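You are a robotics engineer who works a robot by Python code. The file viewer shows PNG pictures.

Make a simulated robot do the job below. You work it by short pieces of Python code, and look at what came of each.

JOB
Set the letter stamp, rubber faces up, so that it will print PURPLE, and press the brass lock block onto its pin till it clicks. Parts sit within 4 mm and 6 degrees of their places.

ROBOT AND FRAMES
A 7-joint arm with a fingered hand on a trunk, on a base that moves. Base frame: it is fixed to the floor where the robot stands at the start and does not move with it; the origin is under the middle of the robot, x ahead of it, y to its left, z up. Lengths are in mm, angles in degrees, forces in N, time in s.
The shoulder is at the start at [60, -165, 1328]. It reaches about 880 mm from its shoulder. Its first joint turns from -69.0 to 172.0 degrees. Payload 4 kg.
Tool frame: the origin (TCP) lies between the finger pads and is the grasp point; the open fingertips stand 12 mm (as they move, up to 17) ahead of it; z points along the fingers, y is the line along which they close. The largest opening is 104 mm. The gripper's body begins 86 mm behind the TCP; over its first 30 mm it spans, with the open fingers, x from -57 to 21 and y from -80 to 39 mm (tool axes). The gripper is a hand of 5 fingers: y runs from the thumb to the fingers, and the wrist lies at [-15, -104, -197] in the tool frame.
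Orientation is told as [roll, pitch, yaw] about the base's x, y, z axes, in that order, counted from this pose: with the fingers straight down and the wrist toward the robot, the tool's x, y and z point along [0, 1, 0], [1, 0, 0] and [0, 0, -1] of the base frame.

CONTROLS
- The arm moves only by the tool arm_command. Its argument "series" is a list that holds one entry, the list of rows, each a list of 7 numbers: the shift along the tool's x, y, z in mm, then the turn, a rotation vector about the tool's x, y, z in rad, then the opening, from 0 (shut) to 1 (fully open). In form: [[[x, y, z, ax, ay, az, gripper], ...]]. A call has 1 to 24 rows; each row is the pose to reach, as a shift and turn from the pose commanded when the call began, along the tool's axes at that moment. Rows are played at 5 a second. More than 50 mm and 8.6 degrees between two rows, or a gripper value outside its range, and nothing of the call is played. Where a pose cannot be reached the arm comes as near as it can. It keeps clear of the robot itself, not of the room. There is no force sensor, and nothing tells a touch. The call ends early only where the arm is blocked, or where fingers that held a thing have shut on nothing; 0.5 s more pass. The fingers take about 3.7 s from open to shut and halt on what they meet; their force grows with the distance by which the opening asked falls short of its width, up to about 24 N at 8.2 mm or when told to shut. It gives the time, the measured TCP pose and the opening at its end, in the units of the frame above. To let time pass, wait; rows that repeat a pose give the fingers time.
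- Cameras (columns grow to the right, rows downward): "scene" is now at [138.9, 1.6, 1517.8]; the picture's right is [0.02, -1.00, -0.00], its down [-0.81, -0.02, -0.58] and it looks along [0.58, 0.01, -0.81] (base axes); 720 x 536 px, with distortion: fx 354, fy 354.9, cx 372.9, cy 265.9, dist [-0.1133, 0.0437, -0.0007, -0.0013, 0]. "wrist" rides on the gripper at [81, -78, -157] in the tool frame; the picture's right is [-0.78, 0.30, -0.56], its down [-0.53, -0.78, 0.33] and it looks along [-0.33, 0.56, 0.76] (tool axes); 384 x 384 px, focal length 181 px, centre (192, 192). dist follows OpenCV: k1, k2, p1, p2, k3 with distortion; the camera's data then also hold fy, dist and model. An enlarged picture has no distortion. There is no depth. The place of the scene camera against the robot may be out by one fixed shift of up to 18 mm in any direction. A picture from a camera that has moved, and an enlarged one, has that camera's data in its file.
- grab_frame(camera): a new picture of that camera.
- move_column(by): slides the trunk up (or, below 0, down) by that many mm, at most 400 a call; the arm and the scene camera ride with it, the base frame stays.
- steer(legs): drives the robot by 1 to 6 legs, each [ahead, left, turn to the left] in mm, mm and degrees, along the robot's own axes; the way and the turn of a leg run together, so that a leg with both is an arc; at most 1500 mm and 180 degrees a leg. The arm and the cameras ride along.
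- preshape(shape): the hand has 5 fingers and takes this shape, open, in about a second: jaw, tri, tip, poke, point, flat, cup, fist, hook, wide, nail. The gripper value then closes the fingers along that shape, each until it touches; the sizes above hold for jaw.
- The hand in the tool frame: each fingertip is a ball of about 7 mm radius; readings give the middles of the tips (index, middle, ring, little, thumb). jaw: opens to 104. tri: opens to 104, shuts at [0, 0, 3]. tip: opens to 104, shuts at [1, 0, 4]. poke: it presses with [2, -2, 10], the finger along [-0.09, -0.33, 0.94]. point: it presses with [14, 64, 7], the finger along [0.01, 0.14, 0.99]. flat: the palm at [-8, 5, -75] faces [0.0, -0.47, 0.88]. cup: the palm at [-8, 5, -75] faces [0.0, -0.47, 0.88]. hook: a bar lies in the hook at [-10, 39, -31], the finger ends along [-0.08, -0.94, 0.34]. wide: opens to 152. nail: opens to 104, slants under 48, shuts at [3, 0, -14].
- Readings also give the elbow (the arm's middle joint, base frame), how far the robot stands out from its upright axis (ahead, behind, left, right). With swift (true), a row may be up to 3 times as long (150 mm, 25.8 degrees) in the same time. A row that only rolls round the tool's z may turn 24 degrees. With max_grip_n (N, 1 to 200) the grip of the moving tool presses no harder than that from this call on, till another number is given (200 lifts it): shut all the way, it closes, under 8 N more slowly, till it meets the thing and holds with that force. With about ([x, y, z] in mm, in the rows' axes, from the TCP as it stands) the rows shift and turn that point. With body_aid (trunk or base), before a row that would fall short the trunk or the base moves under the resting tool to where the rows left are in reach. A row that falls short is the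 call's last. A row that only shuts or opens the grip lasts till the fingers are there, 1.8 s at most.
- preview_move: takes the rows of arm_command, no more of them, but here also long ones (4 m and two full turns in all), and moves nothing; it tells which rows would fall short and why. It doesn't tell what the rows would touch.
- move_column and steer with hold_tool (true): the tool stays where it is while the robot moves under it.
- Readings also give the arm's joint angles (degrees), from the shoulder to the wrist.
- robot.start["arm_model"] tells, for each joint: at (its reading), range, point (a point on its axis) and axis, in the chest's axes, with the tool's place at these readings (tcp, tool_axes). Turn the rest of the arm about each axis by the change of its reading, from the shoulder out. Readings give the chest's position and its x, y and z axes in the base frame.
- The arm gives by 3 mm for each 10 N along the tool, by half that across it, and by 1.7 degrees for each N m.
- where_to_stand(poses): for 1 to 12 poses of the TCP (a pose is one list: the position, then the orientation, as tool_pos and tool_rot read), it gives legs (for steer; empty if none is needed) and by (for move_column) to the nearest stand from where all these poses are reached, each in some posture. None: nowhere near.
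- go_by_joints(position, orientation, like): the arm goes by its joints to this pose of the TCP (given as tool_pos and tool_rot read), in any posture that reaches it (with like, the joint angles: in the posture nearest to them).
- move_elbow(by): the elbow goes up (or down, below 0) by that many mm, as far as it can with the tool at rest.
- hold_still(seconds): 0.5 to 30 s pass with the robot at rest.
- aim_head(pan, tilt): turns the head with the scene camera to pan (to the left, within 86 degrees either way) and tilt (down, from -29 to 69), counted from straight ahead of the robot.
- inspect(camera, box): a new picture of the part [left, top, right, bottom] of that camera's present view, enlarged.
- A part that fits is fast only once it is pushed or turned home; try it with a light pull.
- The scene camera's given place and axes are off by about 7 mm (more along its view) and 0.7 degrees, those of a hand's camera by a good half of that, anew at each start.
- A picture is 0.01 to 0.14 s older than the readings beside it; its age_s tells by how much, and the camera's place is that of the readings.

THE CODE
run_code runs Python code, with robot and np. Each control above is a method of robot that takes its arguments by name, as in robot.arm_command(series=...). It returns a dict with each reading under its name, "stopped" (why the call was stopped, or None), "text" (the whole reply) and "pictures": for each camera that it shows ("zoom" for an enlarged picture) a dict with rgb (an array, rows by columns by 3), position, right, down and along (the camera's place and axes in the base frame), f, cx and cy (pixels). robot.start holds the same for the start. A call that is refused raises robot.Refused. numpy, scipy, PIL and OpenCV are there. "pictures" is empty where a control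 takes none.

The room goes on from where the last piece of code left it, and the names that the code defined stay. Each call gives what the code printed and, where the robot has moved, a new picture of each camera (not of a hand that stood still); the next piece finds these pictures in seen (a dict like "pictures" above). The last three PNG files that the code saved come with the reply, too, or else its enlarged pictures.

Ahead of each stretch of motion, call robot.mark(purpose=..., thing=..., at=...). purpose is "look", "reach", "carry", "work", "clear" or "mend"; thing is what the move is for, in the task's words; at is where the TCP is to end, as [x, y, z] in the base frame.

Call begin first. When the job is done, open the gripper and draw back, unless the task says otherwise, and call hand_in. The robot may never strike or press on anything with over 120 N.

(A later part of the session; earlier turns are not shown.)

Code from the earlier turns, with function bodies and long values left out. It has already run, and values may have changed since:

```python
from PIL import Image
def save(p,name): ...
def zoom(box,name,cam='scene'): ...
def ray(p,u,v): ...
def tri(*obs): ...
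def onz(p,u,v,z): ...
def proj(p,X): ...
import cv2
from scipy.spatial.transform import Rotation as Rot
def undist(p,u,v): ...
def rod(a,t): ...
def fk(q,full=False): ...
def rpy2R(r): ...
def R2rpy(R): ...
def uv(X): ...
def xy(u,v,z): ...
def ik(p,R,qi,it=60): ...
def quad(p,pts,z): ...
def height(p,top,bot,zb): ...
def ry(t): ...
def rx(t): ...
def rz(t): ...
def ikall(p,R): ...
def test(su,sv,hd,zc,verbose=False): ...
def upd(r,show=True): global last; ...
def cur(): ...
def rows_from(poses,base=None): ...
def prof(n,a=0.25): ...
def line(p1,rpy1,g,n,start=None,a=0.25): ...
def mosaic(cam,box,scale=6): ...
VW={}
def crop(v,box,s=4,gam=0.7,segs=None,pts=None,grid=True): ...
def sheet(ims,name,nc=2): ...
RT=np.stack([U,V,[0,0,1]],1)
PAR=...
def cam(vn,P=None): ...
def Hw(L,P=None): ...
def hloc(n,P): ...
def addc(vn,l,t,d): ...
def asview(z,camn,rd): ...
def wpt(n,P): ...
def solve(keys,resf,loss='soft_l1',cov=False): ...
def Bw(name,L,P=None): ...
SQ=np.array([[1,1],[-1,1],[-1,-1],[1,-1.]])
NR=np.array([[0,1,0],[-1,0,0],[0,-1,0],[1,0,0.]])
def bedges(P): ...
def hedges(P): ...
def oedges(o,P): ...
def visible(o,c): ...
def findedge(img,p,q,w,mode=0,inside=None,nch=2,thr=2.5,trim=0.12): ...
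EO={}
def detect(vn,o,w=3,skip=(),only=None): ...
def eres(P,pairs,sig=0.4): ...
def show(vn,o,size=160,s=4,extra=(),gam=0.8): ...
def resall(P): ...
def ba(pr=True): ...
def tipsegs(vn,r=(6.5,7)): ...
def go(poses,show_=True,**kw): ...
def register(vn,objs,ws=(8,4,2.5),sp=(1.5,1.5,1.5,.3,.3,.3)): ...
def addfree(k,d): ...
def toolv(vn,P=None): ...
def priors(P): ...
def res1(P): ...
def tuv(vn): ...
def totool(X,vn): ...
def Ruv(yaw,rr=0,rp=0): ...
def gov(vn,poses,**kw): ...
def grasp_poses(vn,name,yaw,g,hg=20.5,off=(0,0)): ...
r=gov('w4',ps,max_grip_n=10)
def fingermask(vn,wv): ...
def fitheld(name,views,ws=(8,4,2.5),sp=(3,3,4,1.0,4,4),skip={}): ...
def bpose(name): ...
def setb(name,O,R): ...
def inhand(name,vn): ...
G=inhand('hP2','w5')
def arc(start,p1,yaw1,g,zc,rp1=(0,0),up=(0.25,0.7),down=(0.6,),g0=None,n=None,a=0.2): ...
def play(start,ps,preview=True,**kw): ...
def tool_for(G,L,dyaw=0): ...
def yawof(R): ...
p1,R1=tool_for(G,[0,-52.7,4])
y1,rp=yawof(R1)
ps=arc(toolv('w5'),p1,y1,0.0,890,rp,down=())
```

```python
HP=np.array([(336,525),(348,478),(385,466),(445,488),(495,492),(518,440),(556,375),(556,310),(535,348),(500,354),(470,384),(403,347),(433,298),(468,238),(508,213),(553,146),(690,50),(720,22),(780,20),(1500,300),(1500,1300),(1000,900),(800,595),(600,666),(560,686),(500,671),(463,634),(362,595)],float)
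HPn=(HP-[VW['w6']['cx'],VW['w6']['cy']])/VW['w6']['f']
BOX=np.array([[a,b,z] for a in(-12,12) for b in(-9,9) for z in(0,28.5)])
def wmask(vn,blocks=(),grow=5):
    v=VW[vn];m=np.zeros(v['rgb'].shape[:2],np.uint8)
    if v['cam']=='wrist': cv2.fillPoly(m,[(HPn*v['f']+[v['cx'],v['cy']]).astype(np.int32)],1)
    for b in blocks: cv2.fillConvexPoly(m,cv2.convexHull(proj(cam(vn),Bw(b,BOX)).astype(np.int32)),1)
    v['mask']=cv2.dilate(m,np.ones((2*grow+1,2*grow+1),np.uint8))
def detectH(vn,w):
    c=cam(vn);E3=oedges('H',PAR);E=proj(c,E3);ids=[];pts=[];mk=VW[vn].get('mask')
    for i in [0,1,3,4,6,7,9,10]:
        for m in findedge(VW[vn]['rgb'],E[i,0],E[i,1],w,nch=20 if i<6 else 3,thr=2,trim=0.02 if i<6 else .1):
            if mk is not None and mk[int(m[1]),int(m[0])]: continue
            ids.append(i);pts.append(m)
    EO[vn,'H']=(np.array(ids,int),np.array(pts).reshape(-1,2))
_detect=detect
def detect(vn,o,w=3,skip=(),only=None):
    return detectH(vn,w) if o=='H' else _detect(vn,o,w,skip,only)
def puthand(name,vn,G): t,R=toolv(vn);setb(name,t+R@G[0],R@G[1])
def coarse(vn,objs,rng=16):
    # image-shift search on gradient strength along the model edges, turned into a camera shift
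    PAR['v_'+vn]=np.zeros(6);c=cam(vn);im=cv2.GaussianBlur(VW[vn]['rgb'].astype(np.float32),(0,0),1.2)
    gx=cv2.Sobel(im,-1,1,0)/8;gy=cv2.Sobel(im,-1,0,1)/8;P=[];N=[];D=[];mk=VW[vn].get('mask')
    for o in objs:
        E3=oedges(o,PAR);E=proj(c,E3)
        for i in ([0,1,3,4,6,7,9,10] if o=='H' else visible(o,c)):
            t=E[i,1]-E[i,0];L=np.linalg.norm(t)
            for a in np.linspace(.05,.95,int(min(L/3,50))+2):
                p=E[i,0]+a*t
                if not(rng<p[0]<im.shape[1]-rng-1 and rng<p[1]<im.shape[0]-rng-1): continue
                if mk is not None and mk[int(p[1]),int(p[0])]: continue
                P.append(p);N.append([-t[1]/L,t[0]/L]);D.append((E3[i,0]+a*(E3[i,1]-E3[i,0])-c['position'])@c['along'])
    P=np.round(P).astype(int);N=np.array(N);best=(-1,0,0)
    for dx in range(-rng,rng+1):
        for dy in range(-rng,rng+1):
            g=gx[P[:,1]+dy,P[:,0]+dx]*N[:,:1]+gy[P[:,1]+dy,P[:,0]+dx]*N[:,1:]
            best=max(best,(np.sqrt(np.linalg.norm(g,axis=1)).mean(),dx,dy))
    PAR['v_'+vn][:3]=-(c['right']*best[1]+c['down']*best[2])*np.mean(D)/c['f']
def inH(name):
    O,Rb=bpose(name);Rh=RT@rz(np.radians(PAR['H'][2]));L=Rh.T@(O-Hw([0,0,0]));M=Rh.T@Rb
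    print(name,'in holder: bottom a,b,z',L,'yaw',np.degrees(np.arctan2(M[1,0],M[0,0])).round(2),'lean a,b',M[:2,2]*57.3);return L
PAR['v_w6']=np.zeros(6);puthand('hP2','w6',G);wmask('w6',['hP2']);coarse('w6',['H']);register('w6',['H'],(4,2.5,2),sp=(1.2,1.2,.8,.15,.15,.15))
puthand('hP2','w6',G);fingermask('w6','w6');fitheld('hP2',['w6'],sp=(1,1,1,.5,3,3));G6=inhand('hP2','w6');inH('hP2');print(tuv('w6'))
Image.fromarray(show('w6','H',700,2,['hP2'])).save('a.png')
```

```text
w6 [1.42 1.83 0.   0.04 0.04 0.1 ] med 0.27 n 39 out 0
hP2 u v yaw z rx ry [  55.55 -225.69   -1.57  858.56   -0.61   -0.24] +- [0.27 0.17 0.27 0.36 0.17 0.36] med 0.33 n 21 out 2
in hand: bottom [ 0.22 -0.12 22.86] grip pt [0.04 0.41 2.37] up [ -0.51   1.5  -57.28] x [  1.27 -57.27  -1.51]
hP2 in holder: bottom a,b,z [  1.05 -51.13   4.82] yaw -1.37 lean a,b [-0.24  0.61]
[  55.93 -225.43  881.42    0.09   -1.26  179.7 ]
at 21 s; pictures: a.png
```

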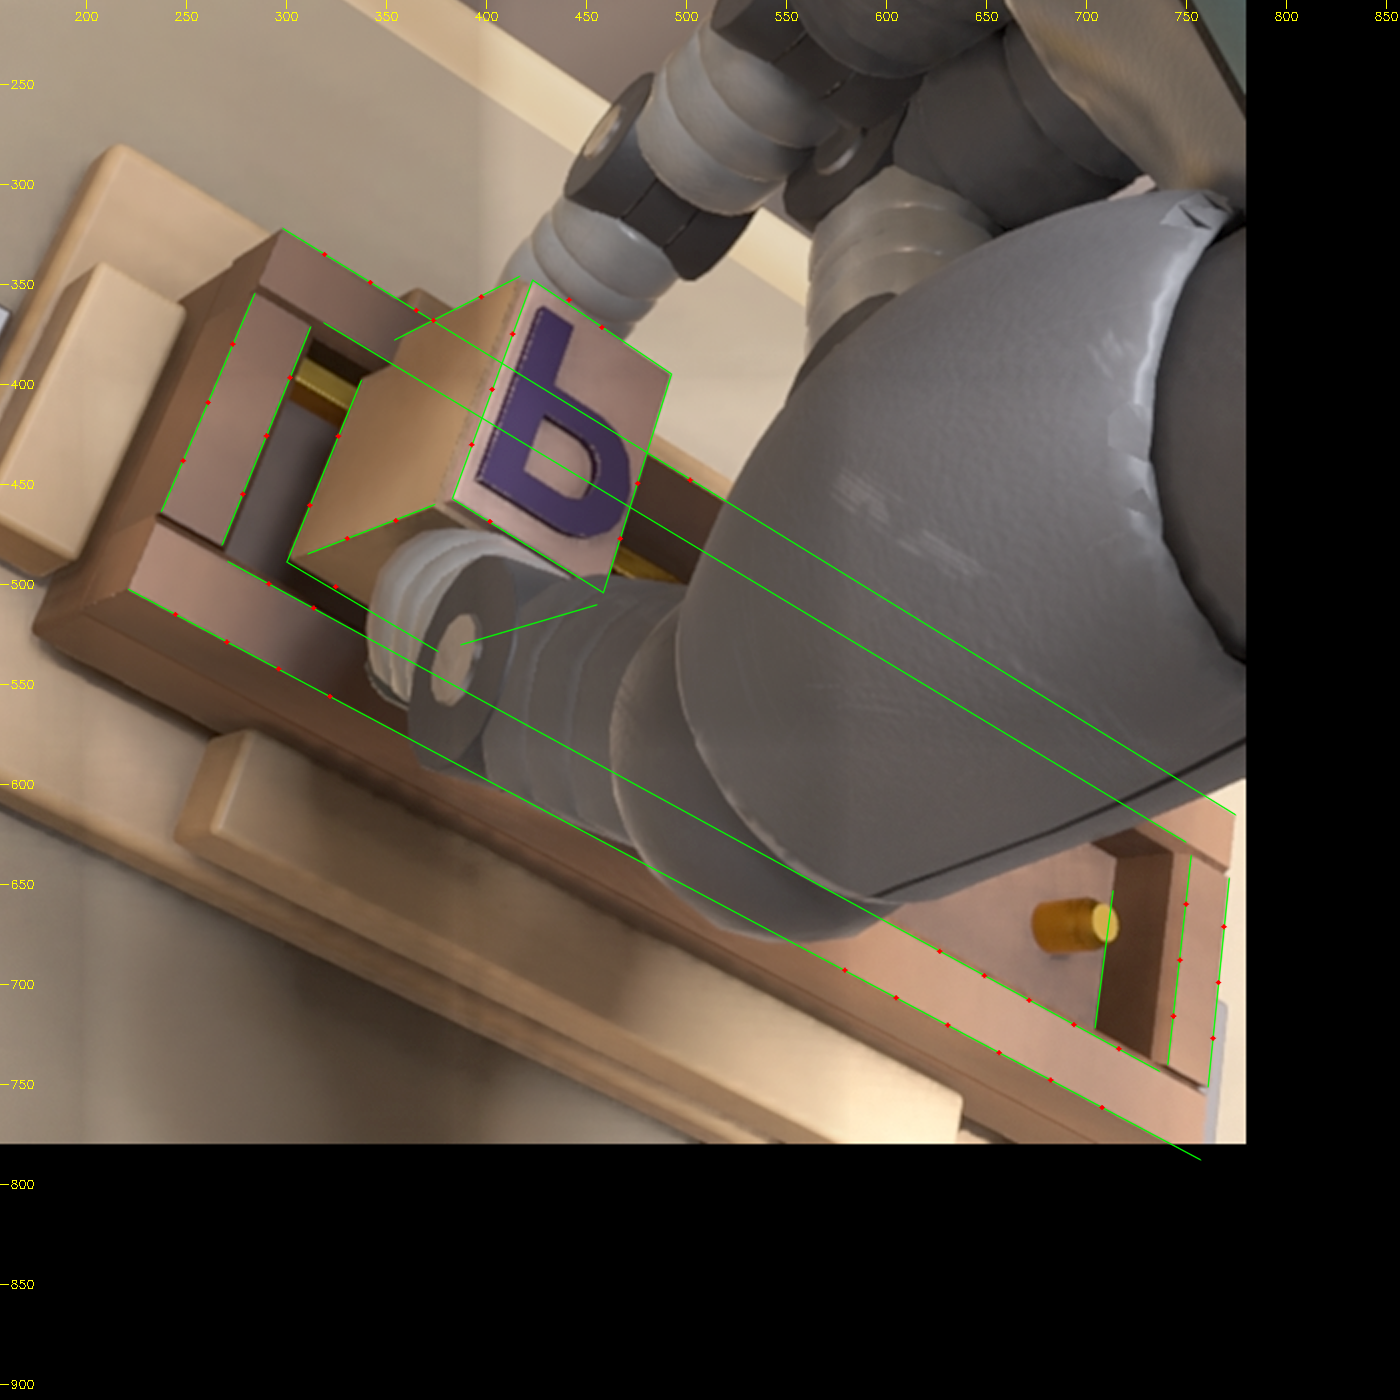

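```python
NV=[7]
def look_hold(name,G,box=(110,140,260,290),others=(),scene=False,fit=True,size=560,s=2):
    vn='w%d'%NV[0];NV[0]+=1
    VW[vn]=mosaic('wrist',list(box));PAR['v_'+vn]=np.zeros(6)
    puthand(name,vn,G);wmask(vn,[name,*others]);coarse(vn,['H']);puthand(name,vn,G);wmask(vn,[name,*others])
    register(vn,['H'],(4,2.5,2),sp=(1.2,1.2,.8,.15,.15,.15))
    puthand(name,vn,G);fingermask(vn,vn);fitheld(name,[vn],sp=(1,1,1,.5,3,3));G2=inhand(name,vn);inH(name);print(vn,'tool',tuv(vn))
    Image.fromarray(show(vn,name,size,s,['H'])).save('a.png')
    return vn,G2
ps=[(*tool_for(G6,[0,-52.8,z]),0.0) for z in (3.5,2,0,-2,-4)]
play(toolv('w6'),ps)
vn,G7=look_hold('hP2',G6)
```

```text
stopped None t 22.0 pos [561.1, 126.3, 872.3] uv [  54.51 -227.87  872.3 ] rot [-0.6, -1.5, 155.1] w 20.4
  q [17.5, 52.8, -51.1, 104.3, 86.3, -79.4, -100.7] elbow uv [ 143. -515. 1157.] chest [234.6, 172.0, 1364.3] tips [[0.2, 16.7, 4.2], [-8.0, -3.3, -58.9], [-24.7, -5.2, -65.2], [-36.9, -5.1, -70.8], [-0.3, -16.8, 2.7]]
   ["joints allow a turn about the tool's z of: [170.0, -160.0]"]
w7 [ 0.26  2.09 -0.45 -0.03 -0.   -0.03] med 0.19 n 42 out 0
hP2 u v yaw z rx ry [  54.26 -227.49   -0.11  849.68    0.2    -0.3 ] +- [0.17 0.13 0.24 0.28 0.17 0.23] med 0.27 n 22 out 1
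in hand: bottom [ 0.26 -0.35 22.74] grip pt [0.1  0.32 2.26] up [ -0.43   1.88 -57.27] x [  1.27 -57.26  -1.88]
hP2 in holder: bottom a,b,z [ -0.23 -52.94  -4.07] yaw 0.09 lean a,b [-0.3 -0.2]
w7 tool [  54.53 -227.48  872.42   -0.62   -1.57  181.18]
at 22 s; pictures: scene, wrist, a.png
```

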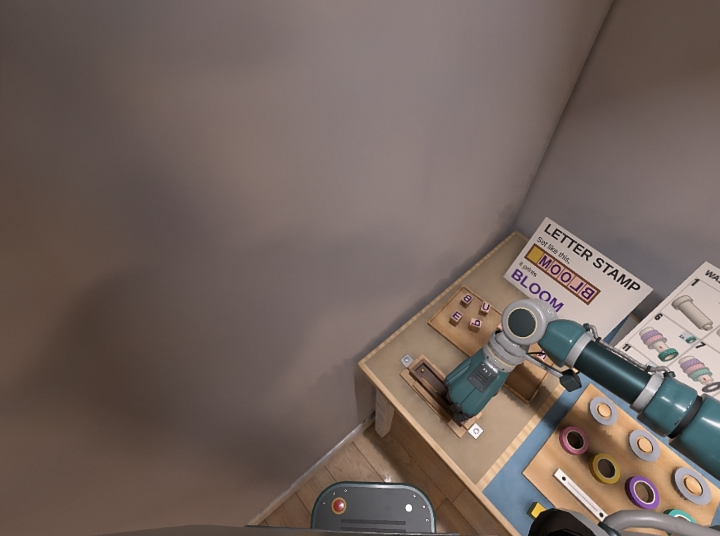

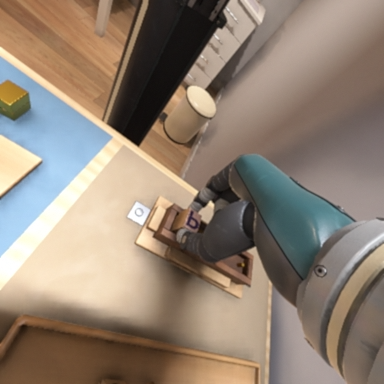

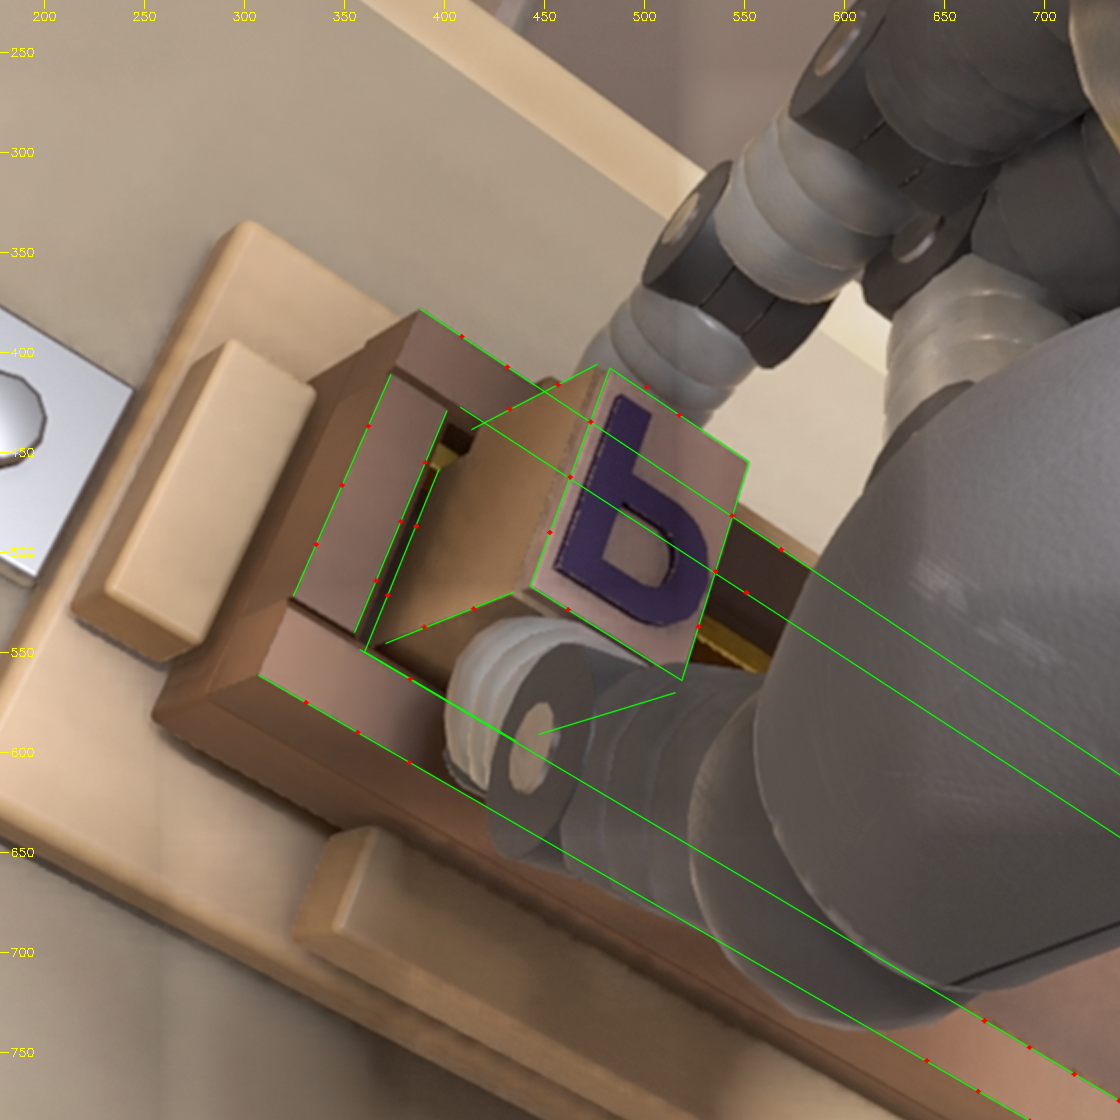

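```python
def seat(vn,G,b,zs=((-7,0.3),(-9.6,.8),(-10.7,1)),b0=None):
    ps=[(*tool_for(G,[0,b0+(b-b0)*k,z]),0.0) for z,k in zs]
    return ps+[ps[-1]]
ps=seat(vn,G7,-54.9,b0=-52.9)
r=play(toolv(vn),ps)
vn,G8=look_hold('hP2',G7)
```

```text
stopped None t 22.9 pos [559.5, 125.6, 866.2] uv [  53.38 -229.2   866.2 ] rot [-0.3, -1.9, 155.1] w 20.4
  q [17.3, 52.4, -51.3, 103.0, 86.4, -79.4, -101.6] elbow uv [ 139. -517. 1158.] chest [234.6, 172.1, 1364.4] tips [[0.2, 16.7, 4.2], [-8.0, -3.3, -58.9], [-24.7, -5.2, -65.2], [-36.9, -5.1, -70.8], [-0.3, -16.8, 2.7]]
   ["joints allow a turn about the tool's z of: [170.0, -160.0]"]
w8 [ 1.44  0.61  0.16  0.05 -0.01 -0.01] med 0.18 n 37 out 0
hP2 u v yaw z rx ry [  54.86 -229.31   -0.07  844.07    0.32   -0.39] +- [0.42 0.32 0.26 0.4  0.36 0.44] med 0.17 n 19 out 1
in hand: bottom [-0.04 -0.38 22.64] grip pt [-0.01  0.4   2.15] up [  0.06   2.18 -57.26] x [  1.23 -57.25  -2.18]
hP2 in holder: bottom a,b,z [  0.38 -54.76  -9.68] yaw 0.13 lean a,b [-0.39 -0.32]
w8 tool [  55.19 -229.44  866.71   -0.25   -1.78  181.17]
at 23 s; pictures: scene, wrist, a.png
```

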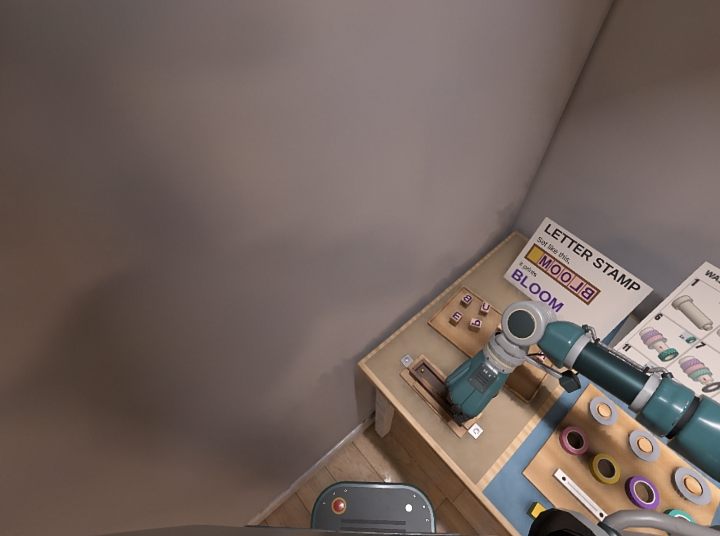

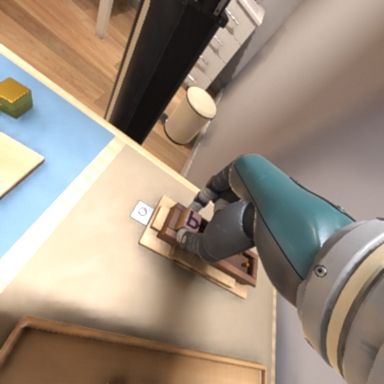

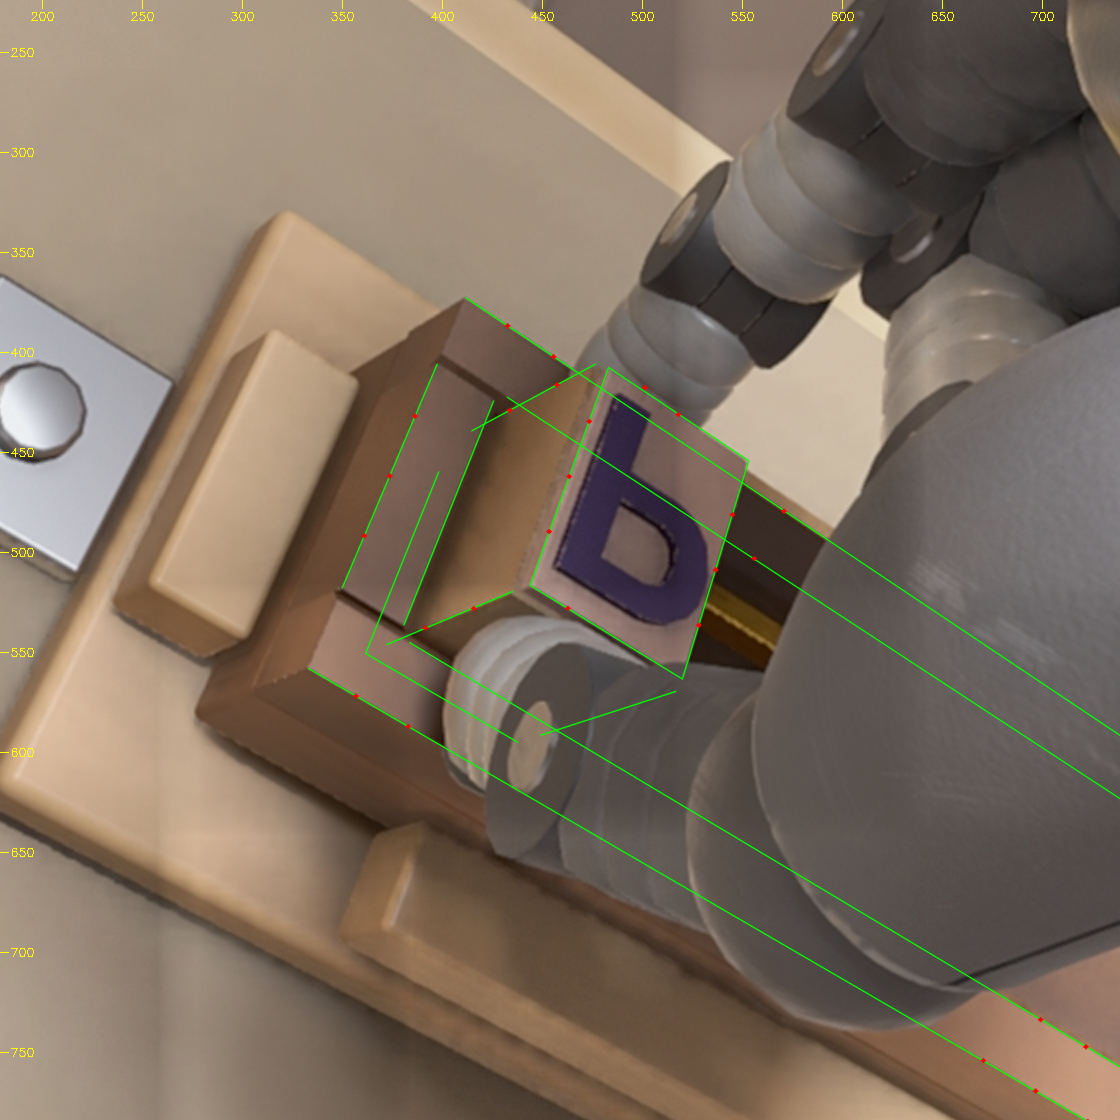

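```python
def release(vn,dz=0.0,zc=897,g=0.32,start=None):
    t,R=start if start is not None else toolv(vn);t1=t-[0,0,dz]
    ps=([(t1,R,0.0)] if dz else [])+[(t1,R,g)]+[(np.r_[t[:2],t1[2]+(zc-t1[2])*k],R,g) for k in (.15,.55,1)]
    robot.mark(purpose='clear',thing=THING,at=[float(x) for x in ps[-1][0]])
    return ps[-1][:2] if play((t,R),ps) else None
def hover(st,name,yaw,g=0.31,zc=897,zh=880,a=0.2):
    b=PAR['b_'+name];p1=xy(b[0],b[1],zh)
    ps=arc(st,p1,yaw,g,zc,up=(),down=(),a=a)
    for k,f in zip((-3,-2,-1),(.3,.7,1)): ps[k]=(ps[k][0]-[0,0,(zc-zh)*f],*ps[k][1:])
    robot.mark(purpose='reach',thing=THING,at=[float(x) for x in xy(b[0],b[1],851)])
    print(len(ps));return play(st,ps)
THING='letter P'
st=release(vn,0.6)
if st:
    THING='letter U'
    if hover(st,'U',PAR['b_U'][2]):
        VW['w9']=mosaic('wrist',[140,170,260,330]);save(VW['w9'],'a.png')
        VW['s9']=mosaic('scene',[392,275,510,440]);save(VW['s9'],'b.png');NV[0]=10
```

```text
stopped None t 25.1 pos [560.2, 124.2, 897.6] uv [  54.62 -230.15  897.6 ] rot [-0.3, -1.8, 155.1] w 34.6
  q [18.2, 54.8, -49.9, 107.9, 88.2, -81.1, -98.2] elbow uv [ 151. -524. 1169.] chest [234.6, 172.0, 1364.3] tips [[-0.2, 23.5, 3.9], [-7.8, -3.7, -46.8], [-25.3, -7.0, -55.6], [-36.0, -7.7, -61.0], [-0.3, -25.0, 2.8]]
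   ["joints allow a turn about the tool's z of: [190.0, -160.0]"]
24
stopped None t 30.4 pos [800.4, 134.9, 879.9] uv [ 265.82 -115.24  879.9 ] rot [0.2, 0.1, -3.1] w 31.6
  q [5.8, 27.0, -18.0, 99.6, 0.8, -70.0, 48.1] elbow uv [  41. -462. 1064.] chest [234.7, 172.6, 1364.3] tips [[0.4, 22.9, 3.6], [-9.1, -4.2, -47.2], [-24.8, -6.7, -54.9], [-36.0, -7.7, -61.0], [0.2, -24.2, 3.4]]
   ["joints allow a turn about the tool's z of: [170.0, -210.0]"]
at 30 s; pictures: scene, wrist, a.png, b.png
```

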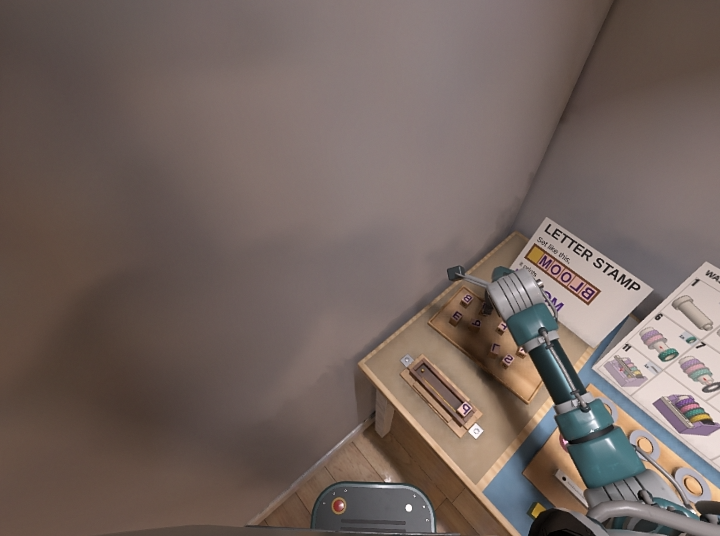

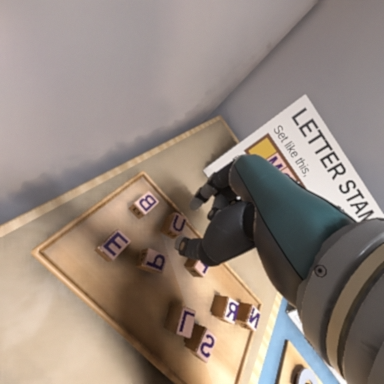

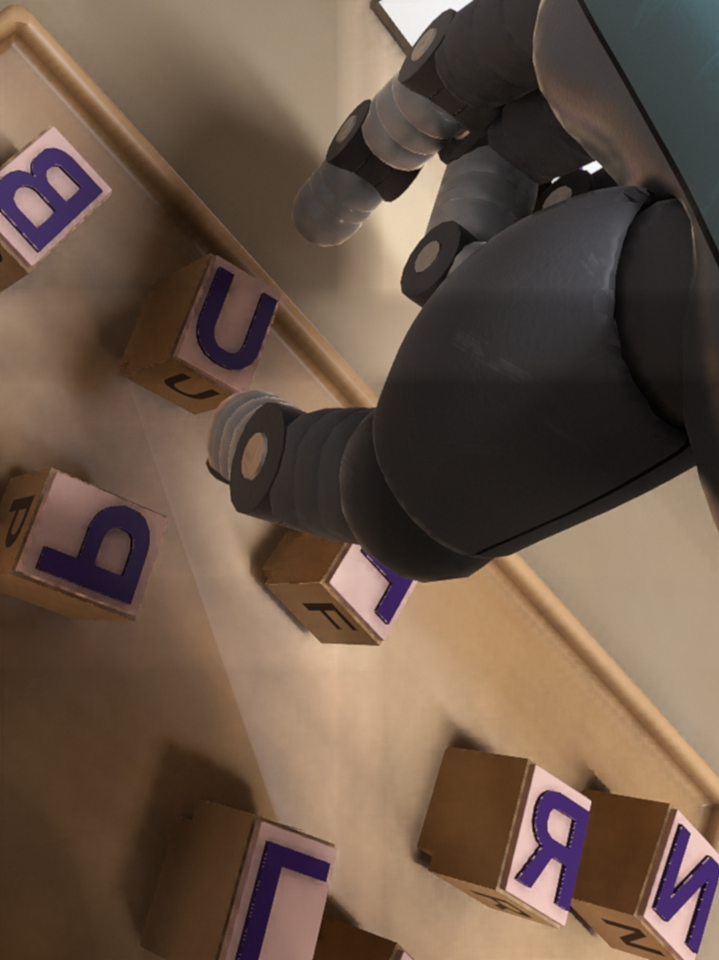

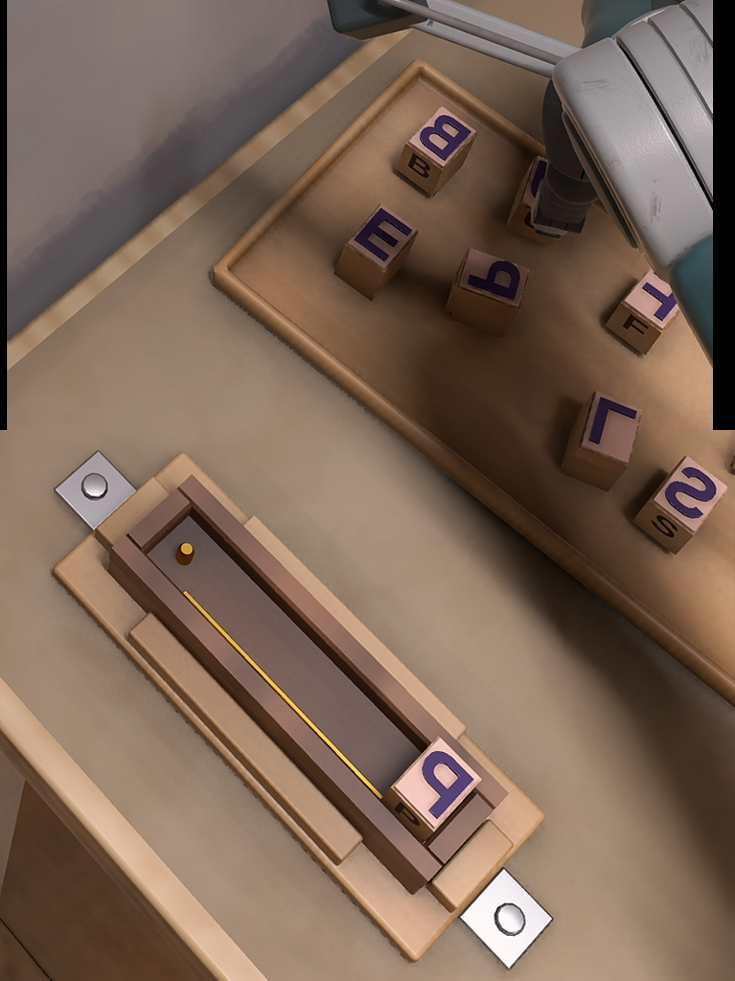

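```python
def check(vn,placed,size=300,s=4):
    # placed: name -> expected b; blocks taken as standing on the floor
    for n,b in placed.items(): setb(n,Hw([0,b,-PAR['hd'][6]]),RT@rz(np.radians(PAR['H'][2])))
    PAR['v_'+vn]=np.zeros(6);wmask(vn,list(placed),2);coarse(vn,['H'],8);wmask(vn,list(placed),2);register(vn,['H'],(3,2),sp=(1,1,.5,.1,.1,.1));wmask(vn)
    for n in placed:
        b0=PAR['b_'+n].copy()
        for w in (3,2):
            detect(vn,n,w,only=[0,1,2,3]);solve(['b_'+n],lambda P:np.concatenate(eres(P,[(vn,n)])+[(P['b_'+n]-b0)/[1,2,2,.01,.01,.01]]))
        inH(n)
    return show(vn,list(placed)[-1],size,s,['H']+list(placed)[:-1])
def look_pick(name,others,box=(95,185,250,345)):
    vn='w%d'%NV[0];NV[0]+=1
    VW[vn]=mosaic('wrist',list(box));PAR['v_'+vn]=np.zeros(6);wmask(vn,grow=16);objs=[name,*others]
    coarse(vn,objs,20);register(vn,objs,(4,2.5,2),sp=(1.2,1.2,.8,.15,.15,.15))
    print(vn,'tool',tuv(vn),'grip point in tool',totool(Bw(name,[0,0,20.5]),vn));return vn
im=check('s9',{'hP2':-54.9},160)
vn=look_pick('U',['B','E','P1','R'])
sheet([im,show(vn,'U',640,1,['B','E','P1','R'])],'a.png')
```

```text
s9 [ 0.08  0.33 -0.18  0.06  0.03 -0.  ] med 0.16 n 82 out 4
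hP2 in holder: bottom a,b,z [ -0.3  -54.76 -10.79] yaw 0.21 lean a,b [0. 0.]
w10 [-0.56 -0.62 -0.43 -0.01  0.01 -0.05] med 0.58 n 72 out 6
w10 tool [ 264.22 -117.28  879.38    0.05    0.15   22.77] grip point in tool [ 1.87  2.33 31.86]
at 30 s; pictures: a.png
```

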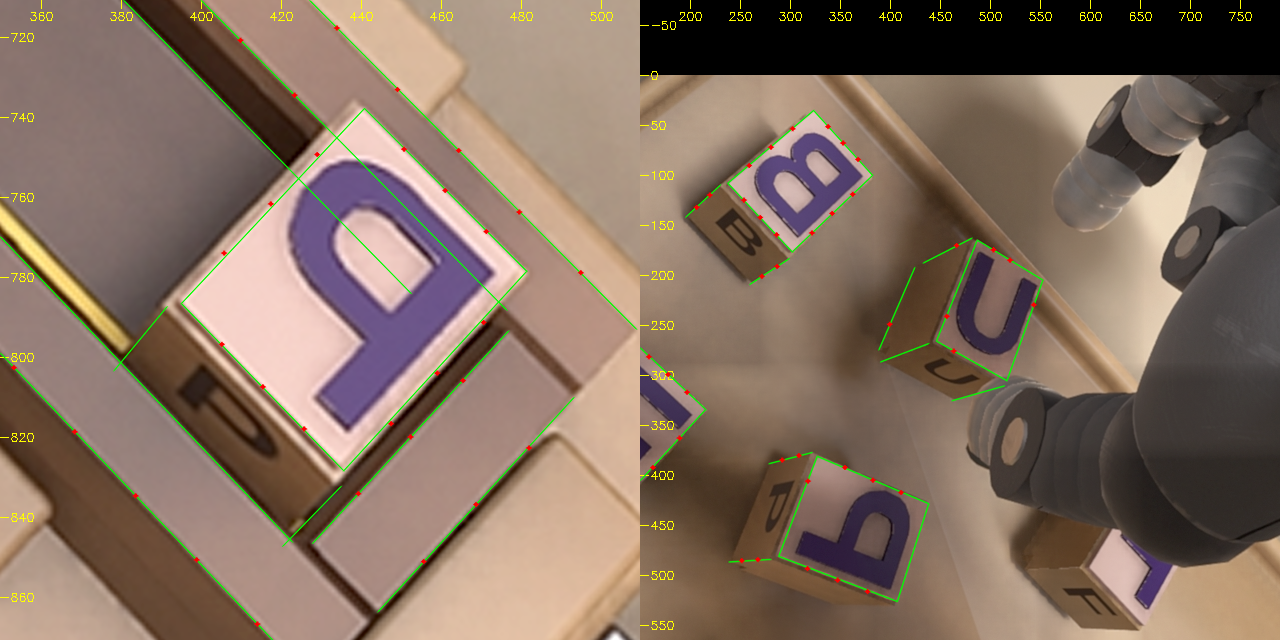

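```python
def _detect(vn,o,w=3,skip=(),only=None):
    c=cam(vn);E=proj(c,oedges(o,PAR));ids=[];pts=[]
    for i in (only if only is not None else visible(o,c)):
        if i in skip: continue
        top=i<4 and not o.startswith('K')
        for m in findedge(VW[vn]['rgb'],E[i,0],E[i,1],w,1 if top else 0,E[:4,0].mean(0) if top else None,nch=3 if i<4 or i>7 else 2,thr=2 if top else 1.1):
            mk=VW[vn].get('mask')
            if mk is not None and mk[int(m[1]),int(m[0])]: continue
            ids.append(i);pts.append(m)
    EO[vn,o]=(np.array(ids,int),np.array(pts).reshape(-1,2))
def pick(vn,name,yaw,others,g=0.31,box=(95,185,250,345),off=(0,0)):
    ps=grasp_poses(vn,name,yaw,g,off=off);ps+=[(ps[-1][0],ps[-1][1],0.0)]
    robot.mark(purpose='reach',thing=THING,at=[float(x) for x in ps[-1][0]])
    r=play(toolv(vn),ps,max_grip_n=10)
    v2='w%d'%NV[0];NV[0]+=1
    VW[v2]=mosaic('wrist',list(box));PAR['v_'+v2]=np.zeros(6);wmask(v2,[name],grow=8)
    coarse(v2,others,20);register(v2,others,(4,2.5,2),sp=(1.2,1.2,.8,.15,.15,.15))
    setb('h'+name,*bpose(name));PAR['b_h'+name][3]+=0.3;fingermask(v2,v2);print(PAR['b_'+name])
    fitheld('h'+name,[v2],sp=(1.5,1.5,3,.4,3,3));G=inhand('h'+name,v2);print(v2,'tool',tuv(v2))
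    Image.fromarray(show(v2,'h'+name,400,2,others)).save('b.png')
    return v2,G,r
def carry(vn,G,b,zc=892,z=3.5,a=0.2):
    p1,R1=tool_for(G,[0,b+2.2,z]);y1,rp=yawof(R1);st=toolv(vn)
    ps=arc(st,p1,y1,0.0,zc,rp,down=(),a=a);ps[-2]=(ps[-2][0]-[0,0,5],*ps[-2][1:]);ps[-1]=(p1,R1,0.0)
    robot.mark(purpose='carry',thing=THING,at=[float(x) for x in tool_for(G,[0,b,-10.8])[0]])
    print(len(ps),uv(p1),y1,rp)
    if len(ps)>24:
        if not play(st,ps[:2]): return None
        st=ps[1][:2];ps=ps[2:]
    return play(st,ps)
register(vn,['U','B','E','P1','R'],(2.5,2),sp=(1.2,1.2,.8,.15,.15,.15));print(tuv(vn))
v2,G,r=pick(vn,'U',PAR['b_U'][2],['B','E','P1','R'])
if r and 19<r['grip_width']<23 and np.linalg.norm(G[0]-[0,0,23])<2.5:
    if carry(v2,G,-36.7):
        vn,G=look_hold('hU',G,others=['hP2'])
```

```text
w10 [-0.6  -0.54 -0.5  -0.03 -0.01 -0.05] med 0.6 n 79 out 6
[ 264.22 -117.28  879.37    0.03    0.14   22.76]
stopped None t 32.9 pos [802.8, 137.0, 849.9] uv [ 267.05 -112.3   849.9 ] rot [0.0, -0.2, -3.4] w 19.2
  q [5.8, 25.3, -18.8, 94.5, -1.6, -65.4, 49.1] elbow uv [  35. -455. 1060.] chest [234.3, 173.2, 1364.6] tips [[-0.1, 17.1, 4.3], [-8.7, -4.2, -51.9], [-24.5, -8.0, -60.3], [-35.6, -7.1, -66.1], [-0.5, -16.6, 2.3]]
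   ["joints allow a turn about the tool's z of: [160.0, -210.0]"]
w11 [-0.71 -0.35 -0.35 -0.2   0.07  0.04] med 0.76 n 57 out 5
[ 265.55 -114.66   22.68]
hU u v yaw z rx ry [ 266.4  -114.08   23.9   827.36   -1.07   -1.05] +- [0.32 0.11 0.25 0.39 0.29 0.62] med 0.33 n 16 out 1
in hand: bottom [-0.33  0.76 23.55] grip pt [0.14 0.6  3.05] up [  1.31  -0.45 -57.28] x [ 1.4  57.28 -0.42]
w11 tool [ 265.52 -114.06  850.91   -0.09   -0.11   22.52]
10 [  53.97 -209.25  880.8 ] -1.593083628113714 [1.31 0.45]
stopped None t 36.1 pos [570.6, 144.7, 879.5] uv [  54.98 -207.16  879.5 ] rot [1.5, 0.2, -27.5] w 18.9
  q [-23.9, 14.4, -25.6, 125.4, -33.9, -87.9, 76.4] elbow uv [-126. -532. 1055.] chest [233.4, 173.0, 1364.4] tips [[-0.1, 17.1, 4.3], [-9.3, -3.5, -58.8], [-24.3, -4.3, -66.0], [-36.7, -5.1, -71.2], [-0.1, -16.2, 3.3]]
   ["joints allow a turn about the tool's z of: [60.0, -340.0]"]
w12 [-0.44  0.21 -0.61  0.    0.04 -0.01] med 0.28 n 53 out 0
hU u v yaw z rx ry [  53.22 -206.08   -0.13  860.01   -0.21    2.2 ] +- [0.52 0.35 0.37 0.9  0.21 0.37] med 0.74 n 21 out 5
in hand: bottom [ 1.01 -1.12 20.39] grip pt [ 1.61 -0.43 -0.09] up [  1.69   1.94 -57.24] x [ 1.2  57.25  1.98]
hU in holder: bottom a,b,z [ -1.35 -31.53   6.27] yaw 0.07 lean a,b [2.2  0.22]
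w12 tool [  54.4  -207.63  880.36    1.42    0.25   -1.39]
at 36 s; pictures: scene, wrist, b.png, a.png
```

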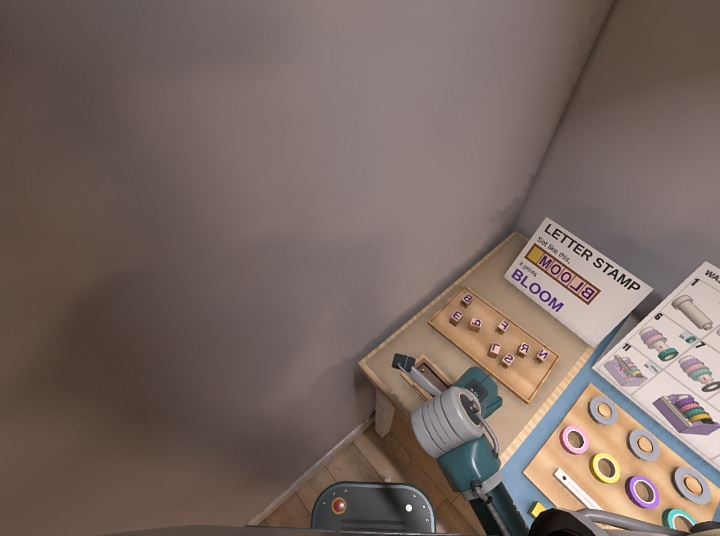

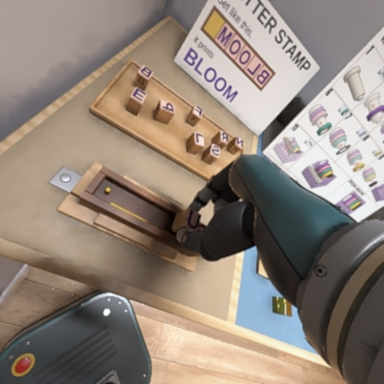

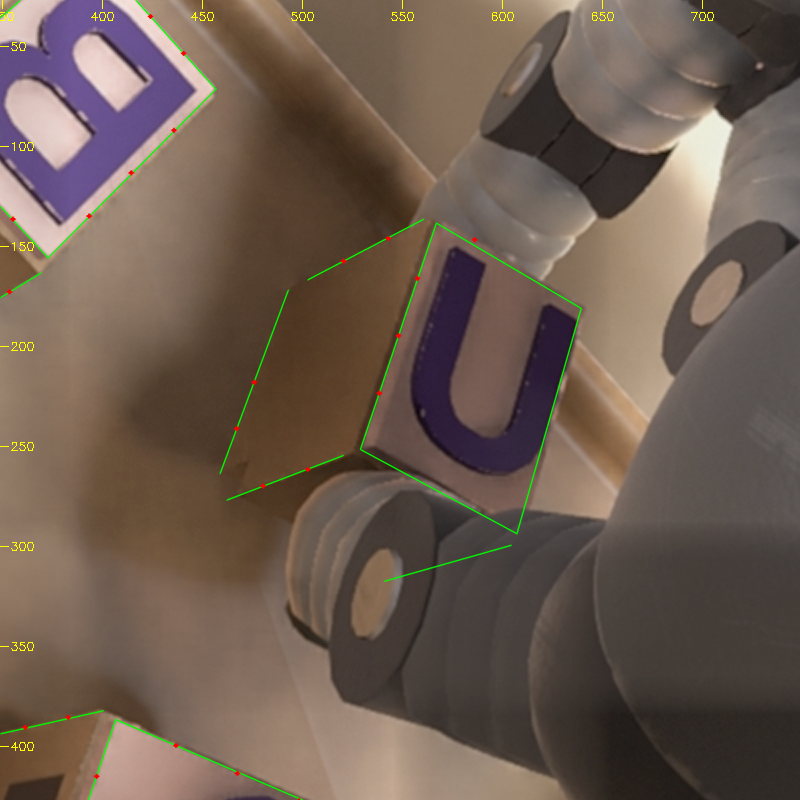

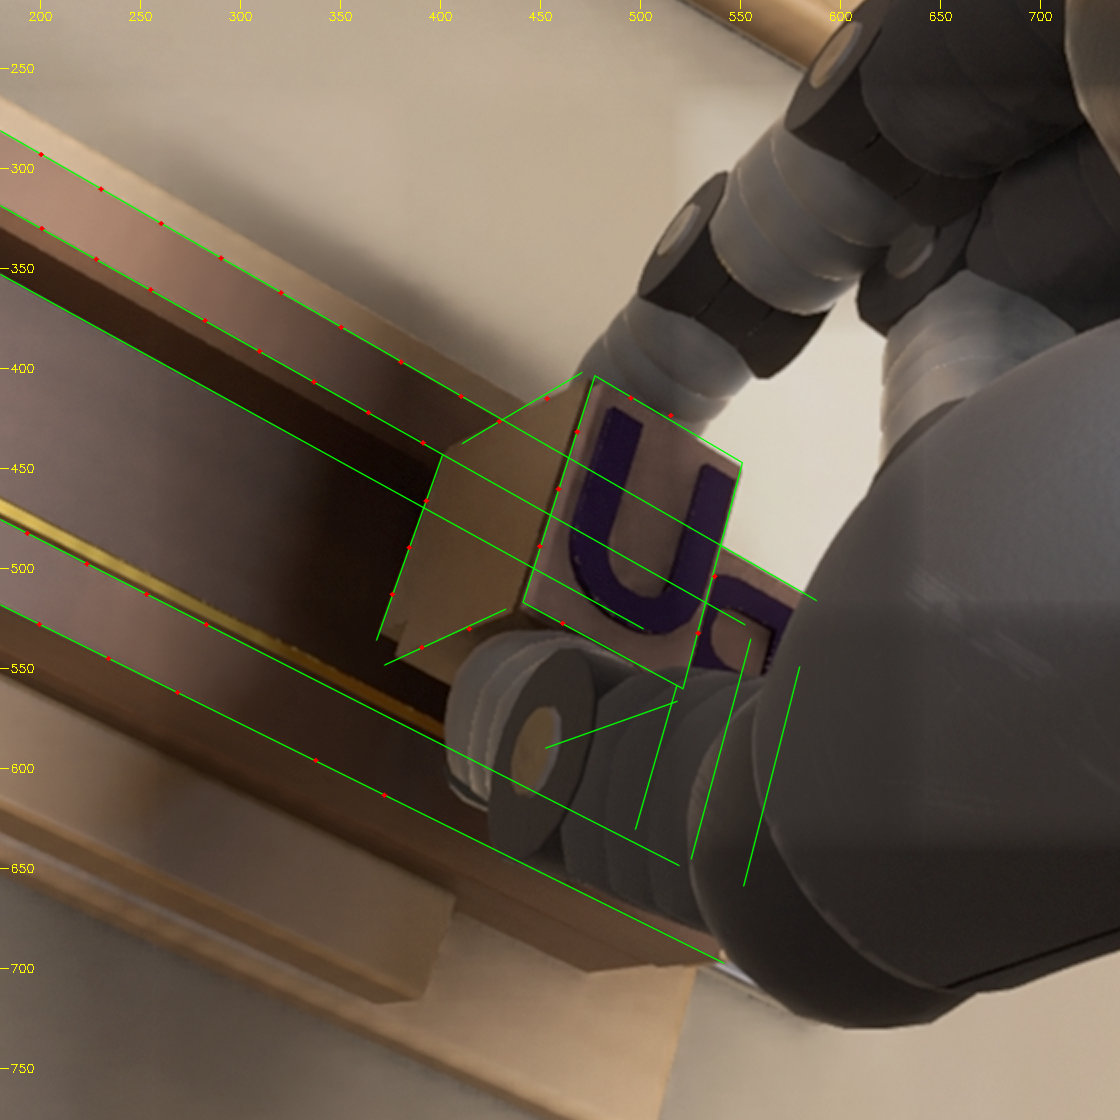

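```python
def enh(v,box,s=5,segs=None,pts=None):
    l,t,r_,b=box;sub=v['rgb'][t:b,l:r_];hi=np.percentile(sub.max(2),80)
    return crop({'rgb':np.clip(v['rgb']*(215/hi),0,255).astype(np.uint8)},box,s,0.9,segs,pts)
VW['w12z']=mosaic('wrist',[166,202,208,244],scale=9.14)
print(VW['w12z']['rgb'].shape,VW['w12z']['f'])
sheet([enh(VW['w12'],[360,385,570,595],3.2),enh(VW['w11'],[450,115,660,325],3.2),crop(VW['w12z'],[0,0,384,384],1.75,.7),enh(VW['w7'],[360,385,570,595],3.2)],'a.png')
```

```text
(384, 384, 3) 1658.5
at 36 s; pictures: a.png
```

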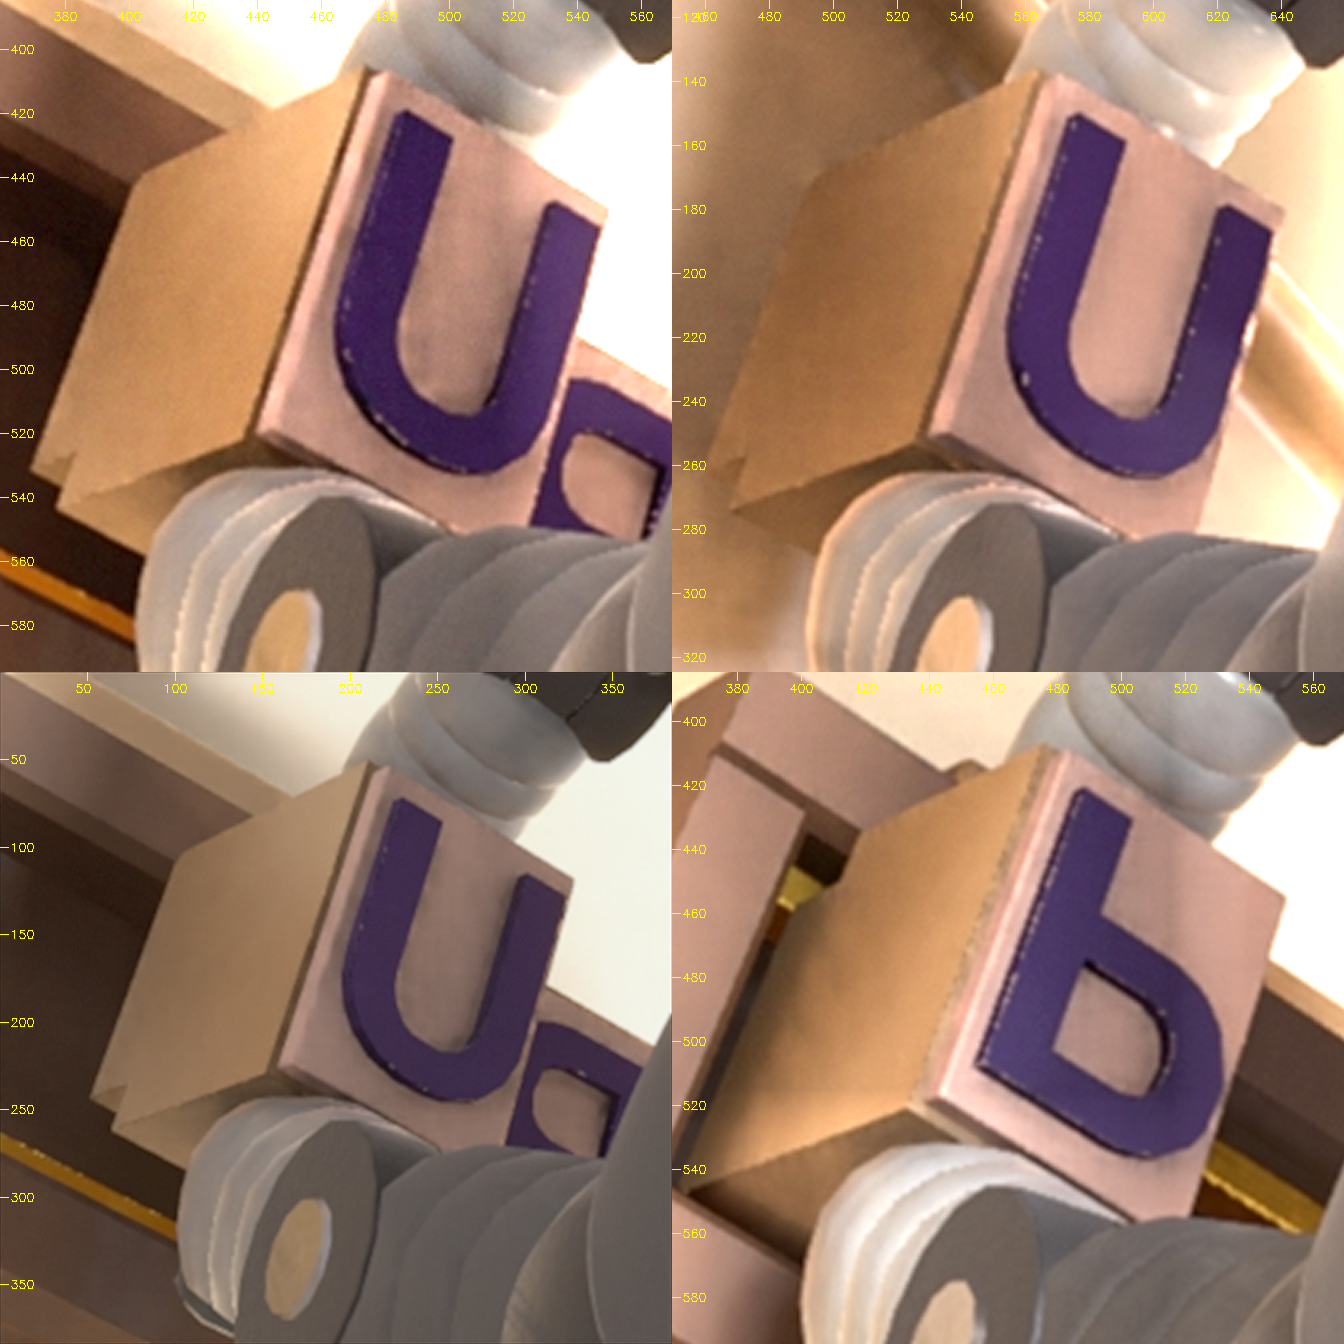

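```python
_bedges=bedges
def bedges(P):
    a,b,h,pa,pb,ph=P['bd']
    return np.concatenate([_bedges(P),[[[*(SQ[i]*[pa,pb]),h],[*(SQ[(i+1)%4]*[pa,pb]),h]] for i in range(4)]])
def chroma(vn):
    v=VW[vn]
    if 'chr' not in v:
        f=v['rgb'].astype(np.float32)+4;c=np.clip(255*f[...,2]/f[...,1]*0.8,0,255);v['chr']=np.stack([c*0+255,c,c],-1)
    return v['chr']
def _detect(vn,o,w=3,skip=(),only=None):
    c=cam(vn);E=proj(c,oedges(o,PAR));ids=[];pts=[];K=o.startswith('K')
    O,Rb=bpose(o);loc=Rb.T@(c['position']-O);fv=[(loc@NR[i]-(9 if i%2==0 else 12))/np.linalg.norm(loc) for i in range(4)]
    for i in (only if only is not None else visible(o,c)):
        if i in skip: continue
        top=i<4 and not K;img=VW[vn]['rgb']
        if top and fv[i]>0.15 and VW[vn]['cam']=='wrist': i+=12;img=chroma(vn)
        for m in findedge(img,E[i,0],E[i,1],w,1 if top else 0,E[:4,0].mean(0) if top else None,nch=4 if i<4 or i>7 else 3,thr=2 if top else 1.1,trim=0.08):
            mk=VW[vn].get('mask')
            if mk is not None and mk[int(m[1]),int(m[0])]: continue
            ids.append(i);pts.append(m)
    EO[vn,o]=(np.array(ids,int),np.array(pts).reshape(-1,2))
def fitpts(name,vn,L,px,sp=(2,2,3,1,4,4)):
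    b0=PAR['b_'+name].copy()
    s,sd=solve(['b_'+name],lambda P:np.r_[(proj(cam(vn,P),Bw(name,L,P))-px).ravel()/0.6,(P['b_'+name]-b0)/sp])
    print('res',s.fun[:-6]*0.6)
GU=(np.array([-0.33,0.76,23.55]),np.array([[0,1,0],[1,0,0],[0,0,-1.]]).T)
puthand('hU','w12',GU)
L=np.array([[12,9,26],[12,9,0],[-8.5,9,0],[-12,9,3.6],[-12,9,26],[11.35,-8.37,27.5],[11.35,8.37,27.5],[-11.35,8.37,27.5]])
px=(np.array([(362,69),(136,180),(30,468),(56,508),(244,440),(609,209),(385,72),(268,432)])-1.1)/3.2+[360,385]
fitpts('hU','w12',L,px);inhand('hU','w12');inH('hU')
fingermask('w12','w12');fitheld('hU',['w12'],ws=(2.5,2),sp=(1,1,2,.5,3,3));G=inhand('hU','w12');inH('hU')
puthand('hU','w11',G);wmask('w11',['hU']);register('w11',['B','E','P1','R'],(4,2.5,2),sp=(1.2,1.2,.8,.15,.15,.15));puthand('hU','w11',G);fingermask('w11','w11');fitheld('hU',['w11'],ws=(3,2),sp=(1,1,2,1,3,3));inhand('hU','w11');i2=show('w11','hU',220,3)
puthand('hU','w12',G)
sheet([show('w12','hU',220,3,gam=.6),i2],'a.png')
```

```text
res [ 0.73 -0.99  0.42 -1.2   0.55  0.45 -4.44  1.35 -0.48  0.29 -0.45  0.01 -0.19  0.5   0.65 -0.64]
in hand: bottom [-1.03  2.09 25.71] grip pt [-1.21  2.21  5.21] up [ -0.51   0.33 -57.3 ] x [ 1.71 57.27  0.31]
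hU in holder: bottom a,b,z [  1.8  -33.51   0.88] yaw 0.53 lean a,b [ 0.54 -1.94]
hU u v yaw z rx ry [  54.71 -206.79    0.12  857.87    1.32    0.97] +- [0.32 0.19 0.28 0.47 0.15 0.33] med 0.39 n 26 out 1
in hand: bottom [ 0.29  0.39 22.51] grip pt [0.33 0.66 2.01] up [  0.13   0.75 -57.29] x [ 1.52 57.28  0.75]
hU in holder: bottom a,b,z [  0.15 -32.23   4.12] yaw 0.35 lean a,b [ 0.98 -1.32]
w11 [-0.38 -0.52 -0.   -0.14  0.21  0.06] med 0.86 n 71 out 6
hU u v yaw z rx ry [ 265.31 -113.76   23.63  828.85   -0.56    0.71] +- [0.38 0.09 0.25 0.49 0.21 0.34] med 0.31 n 22 out 0
in hand: bottom [ 0.34 -0.04 22.12] grip pt [0.42 0.26 1.62] up [  0.21   0.84 -57.29] x [ 1.09 57.28  0.85]
at 36 s; pictures: a.png
```

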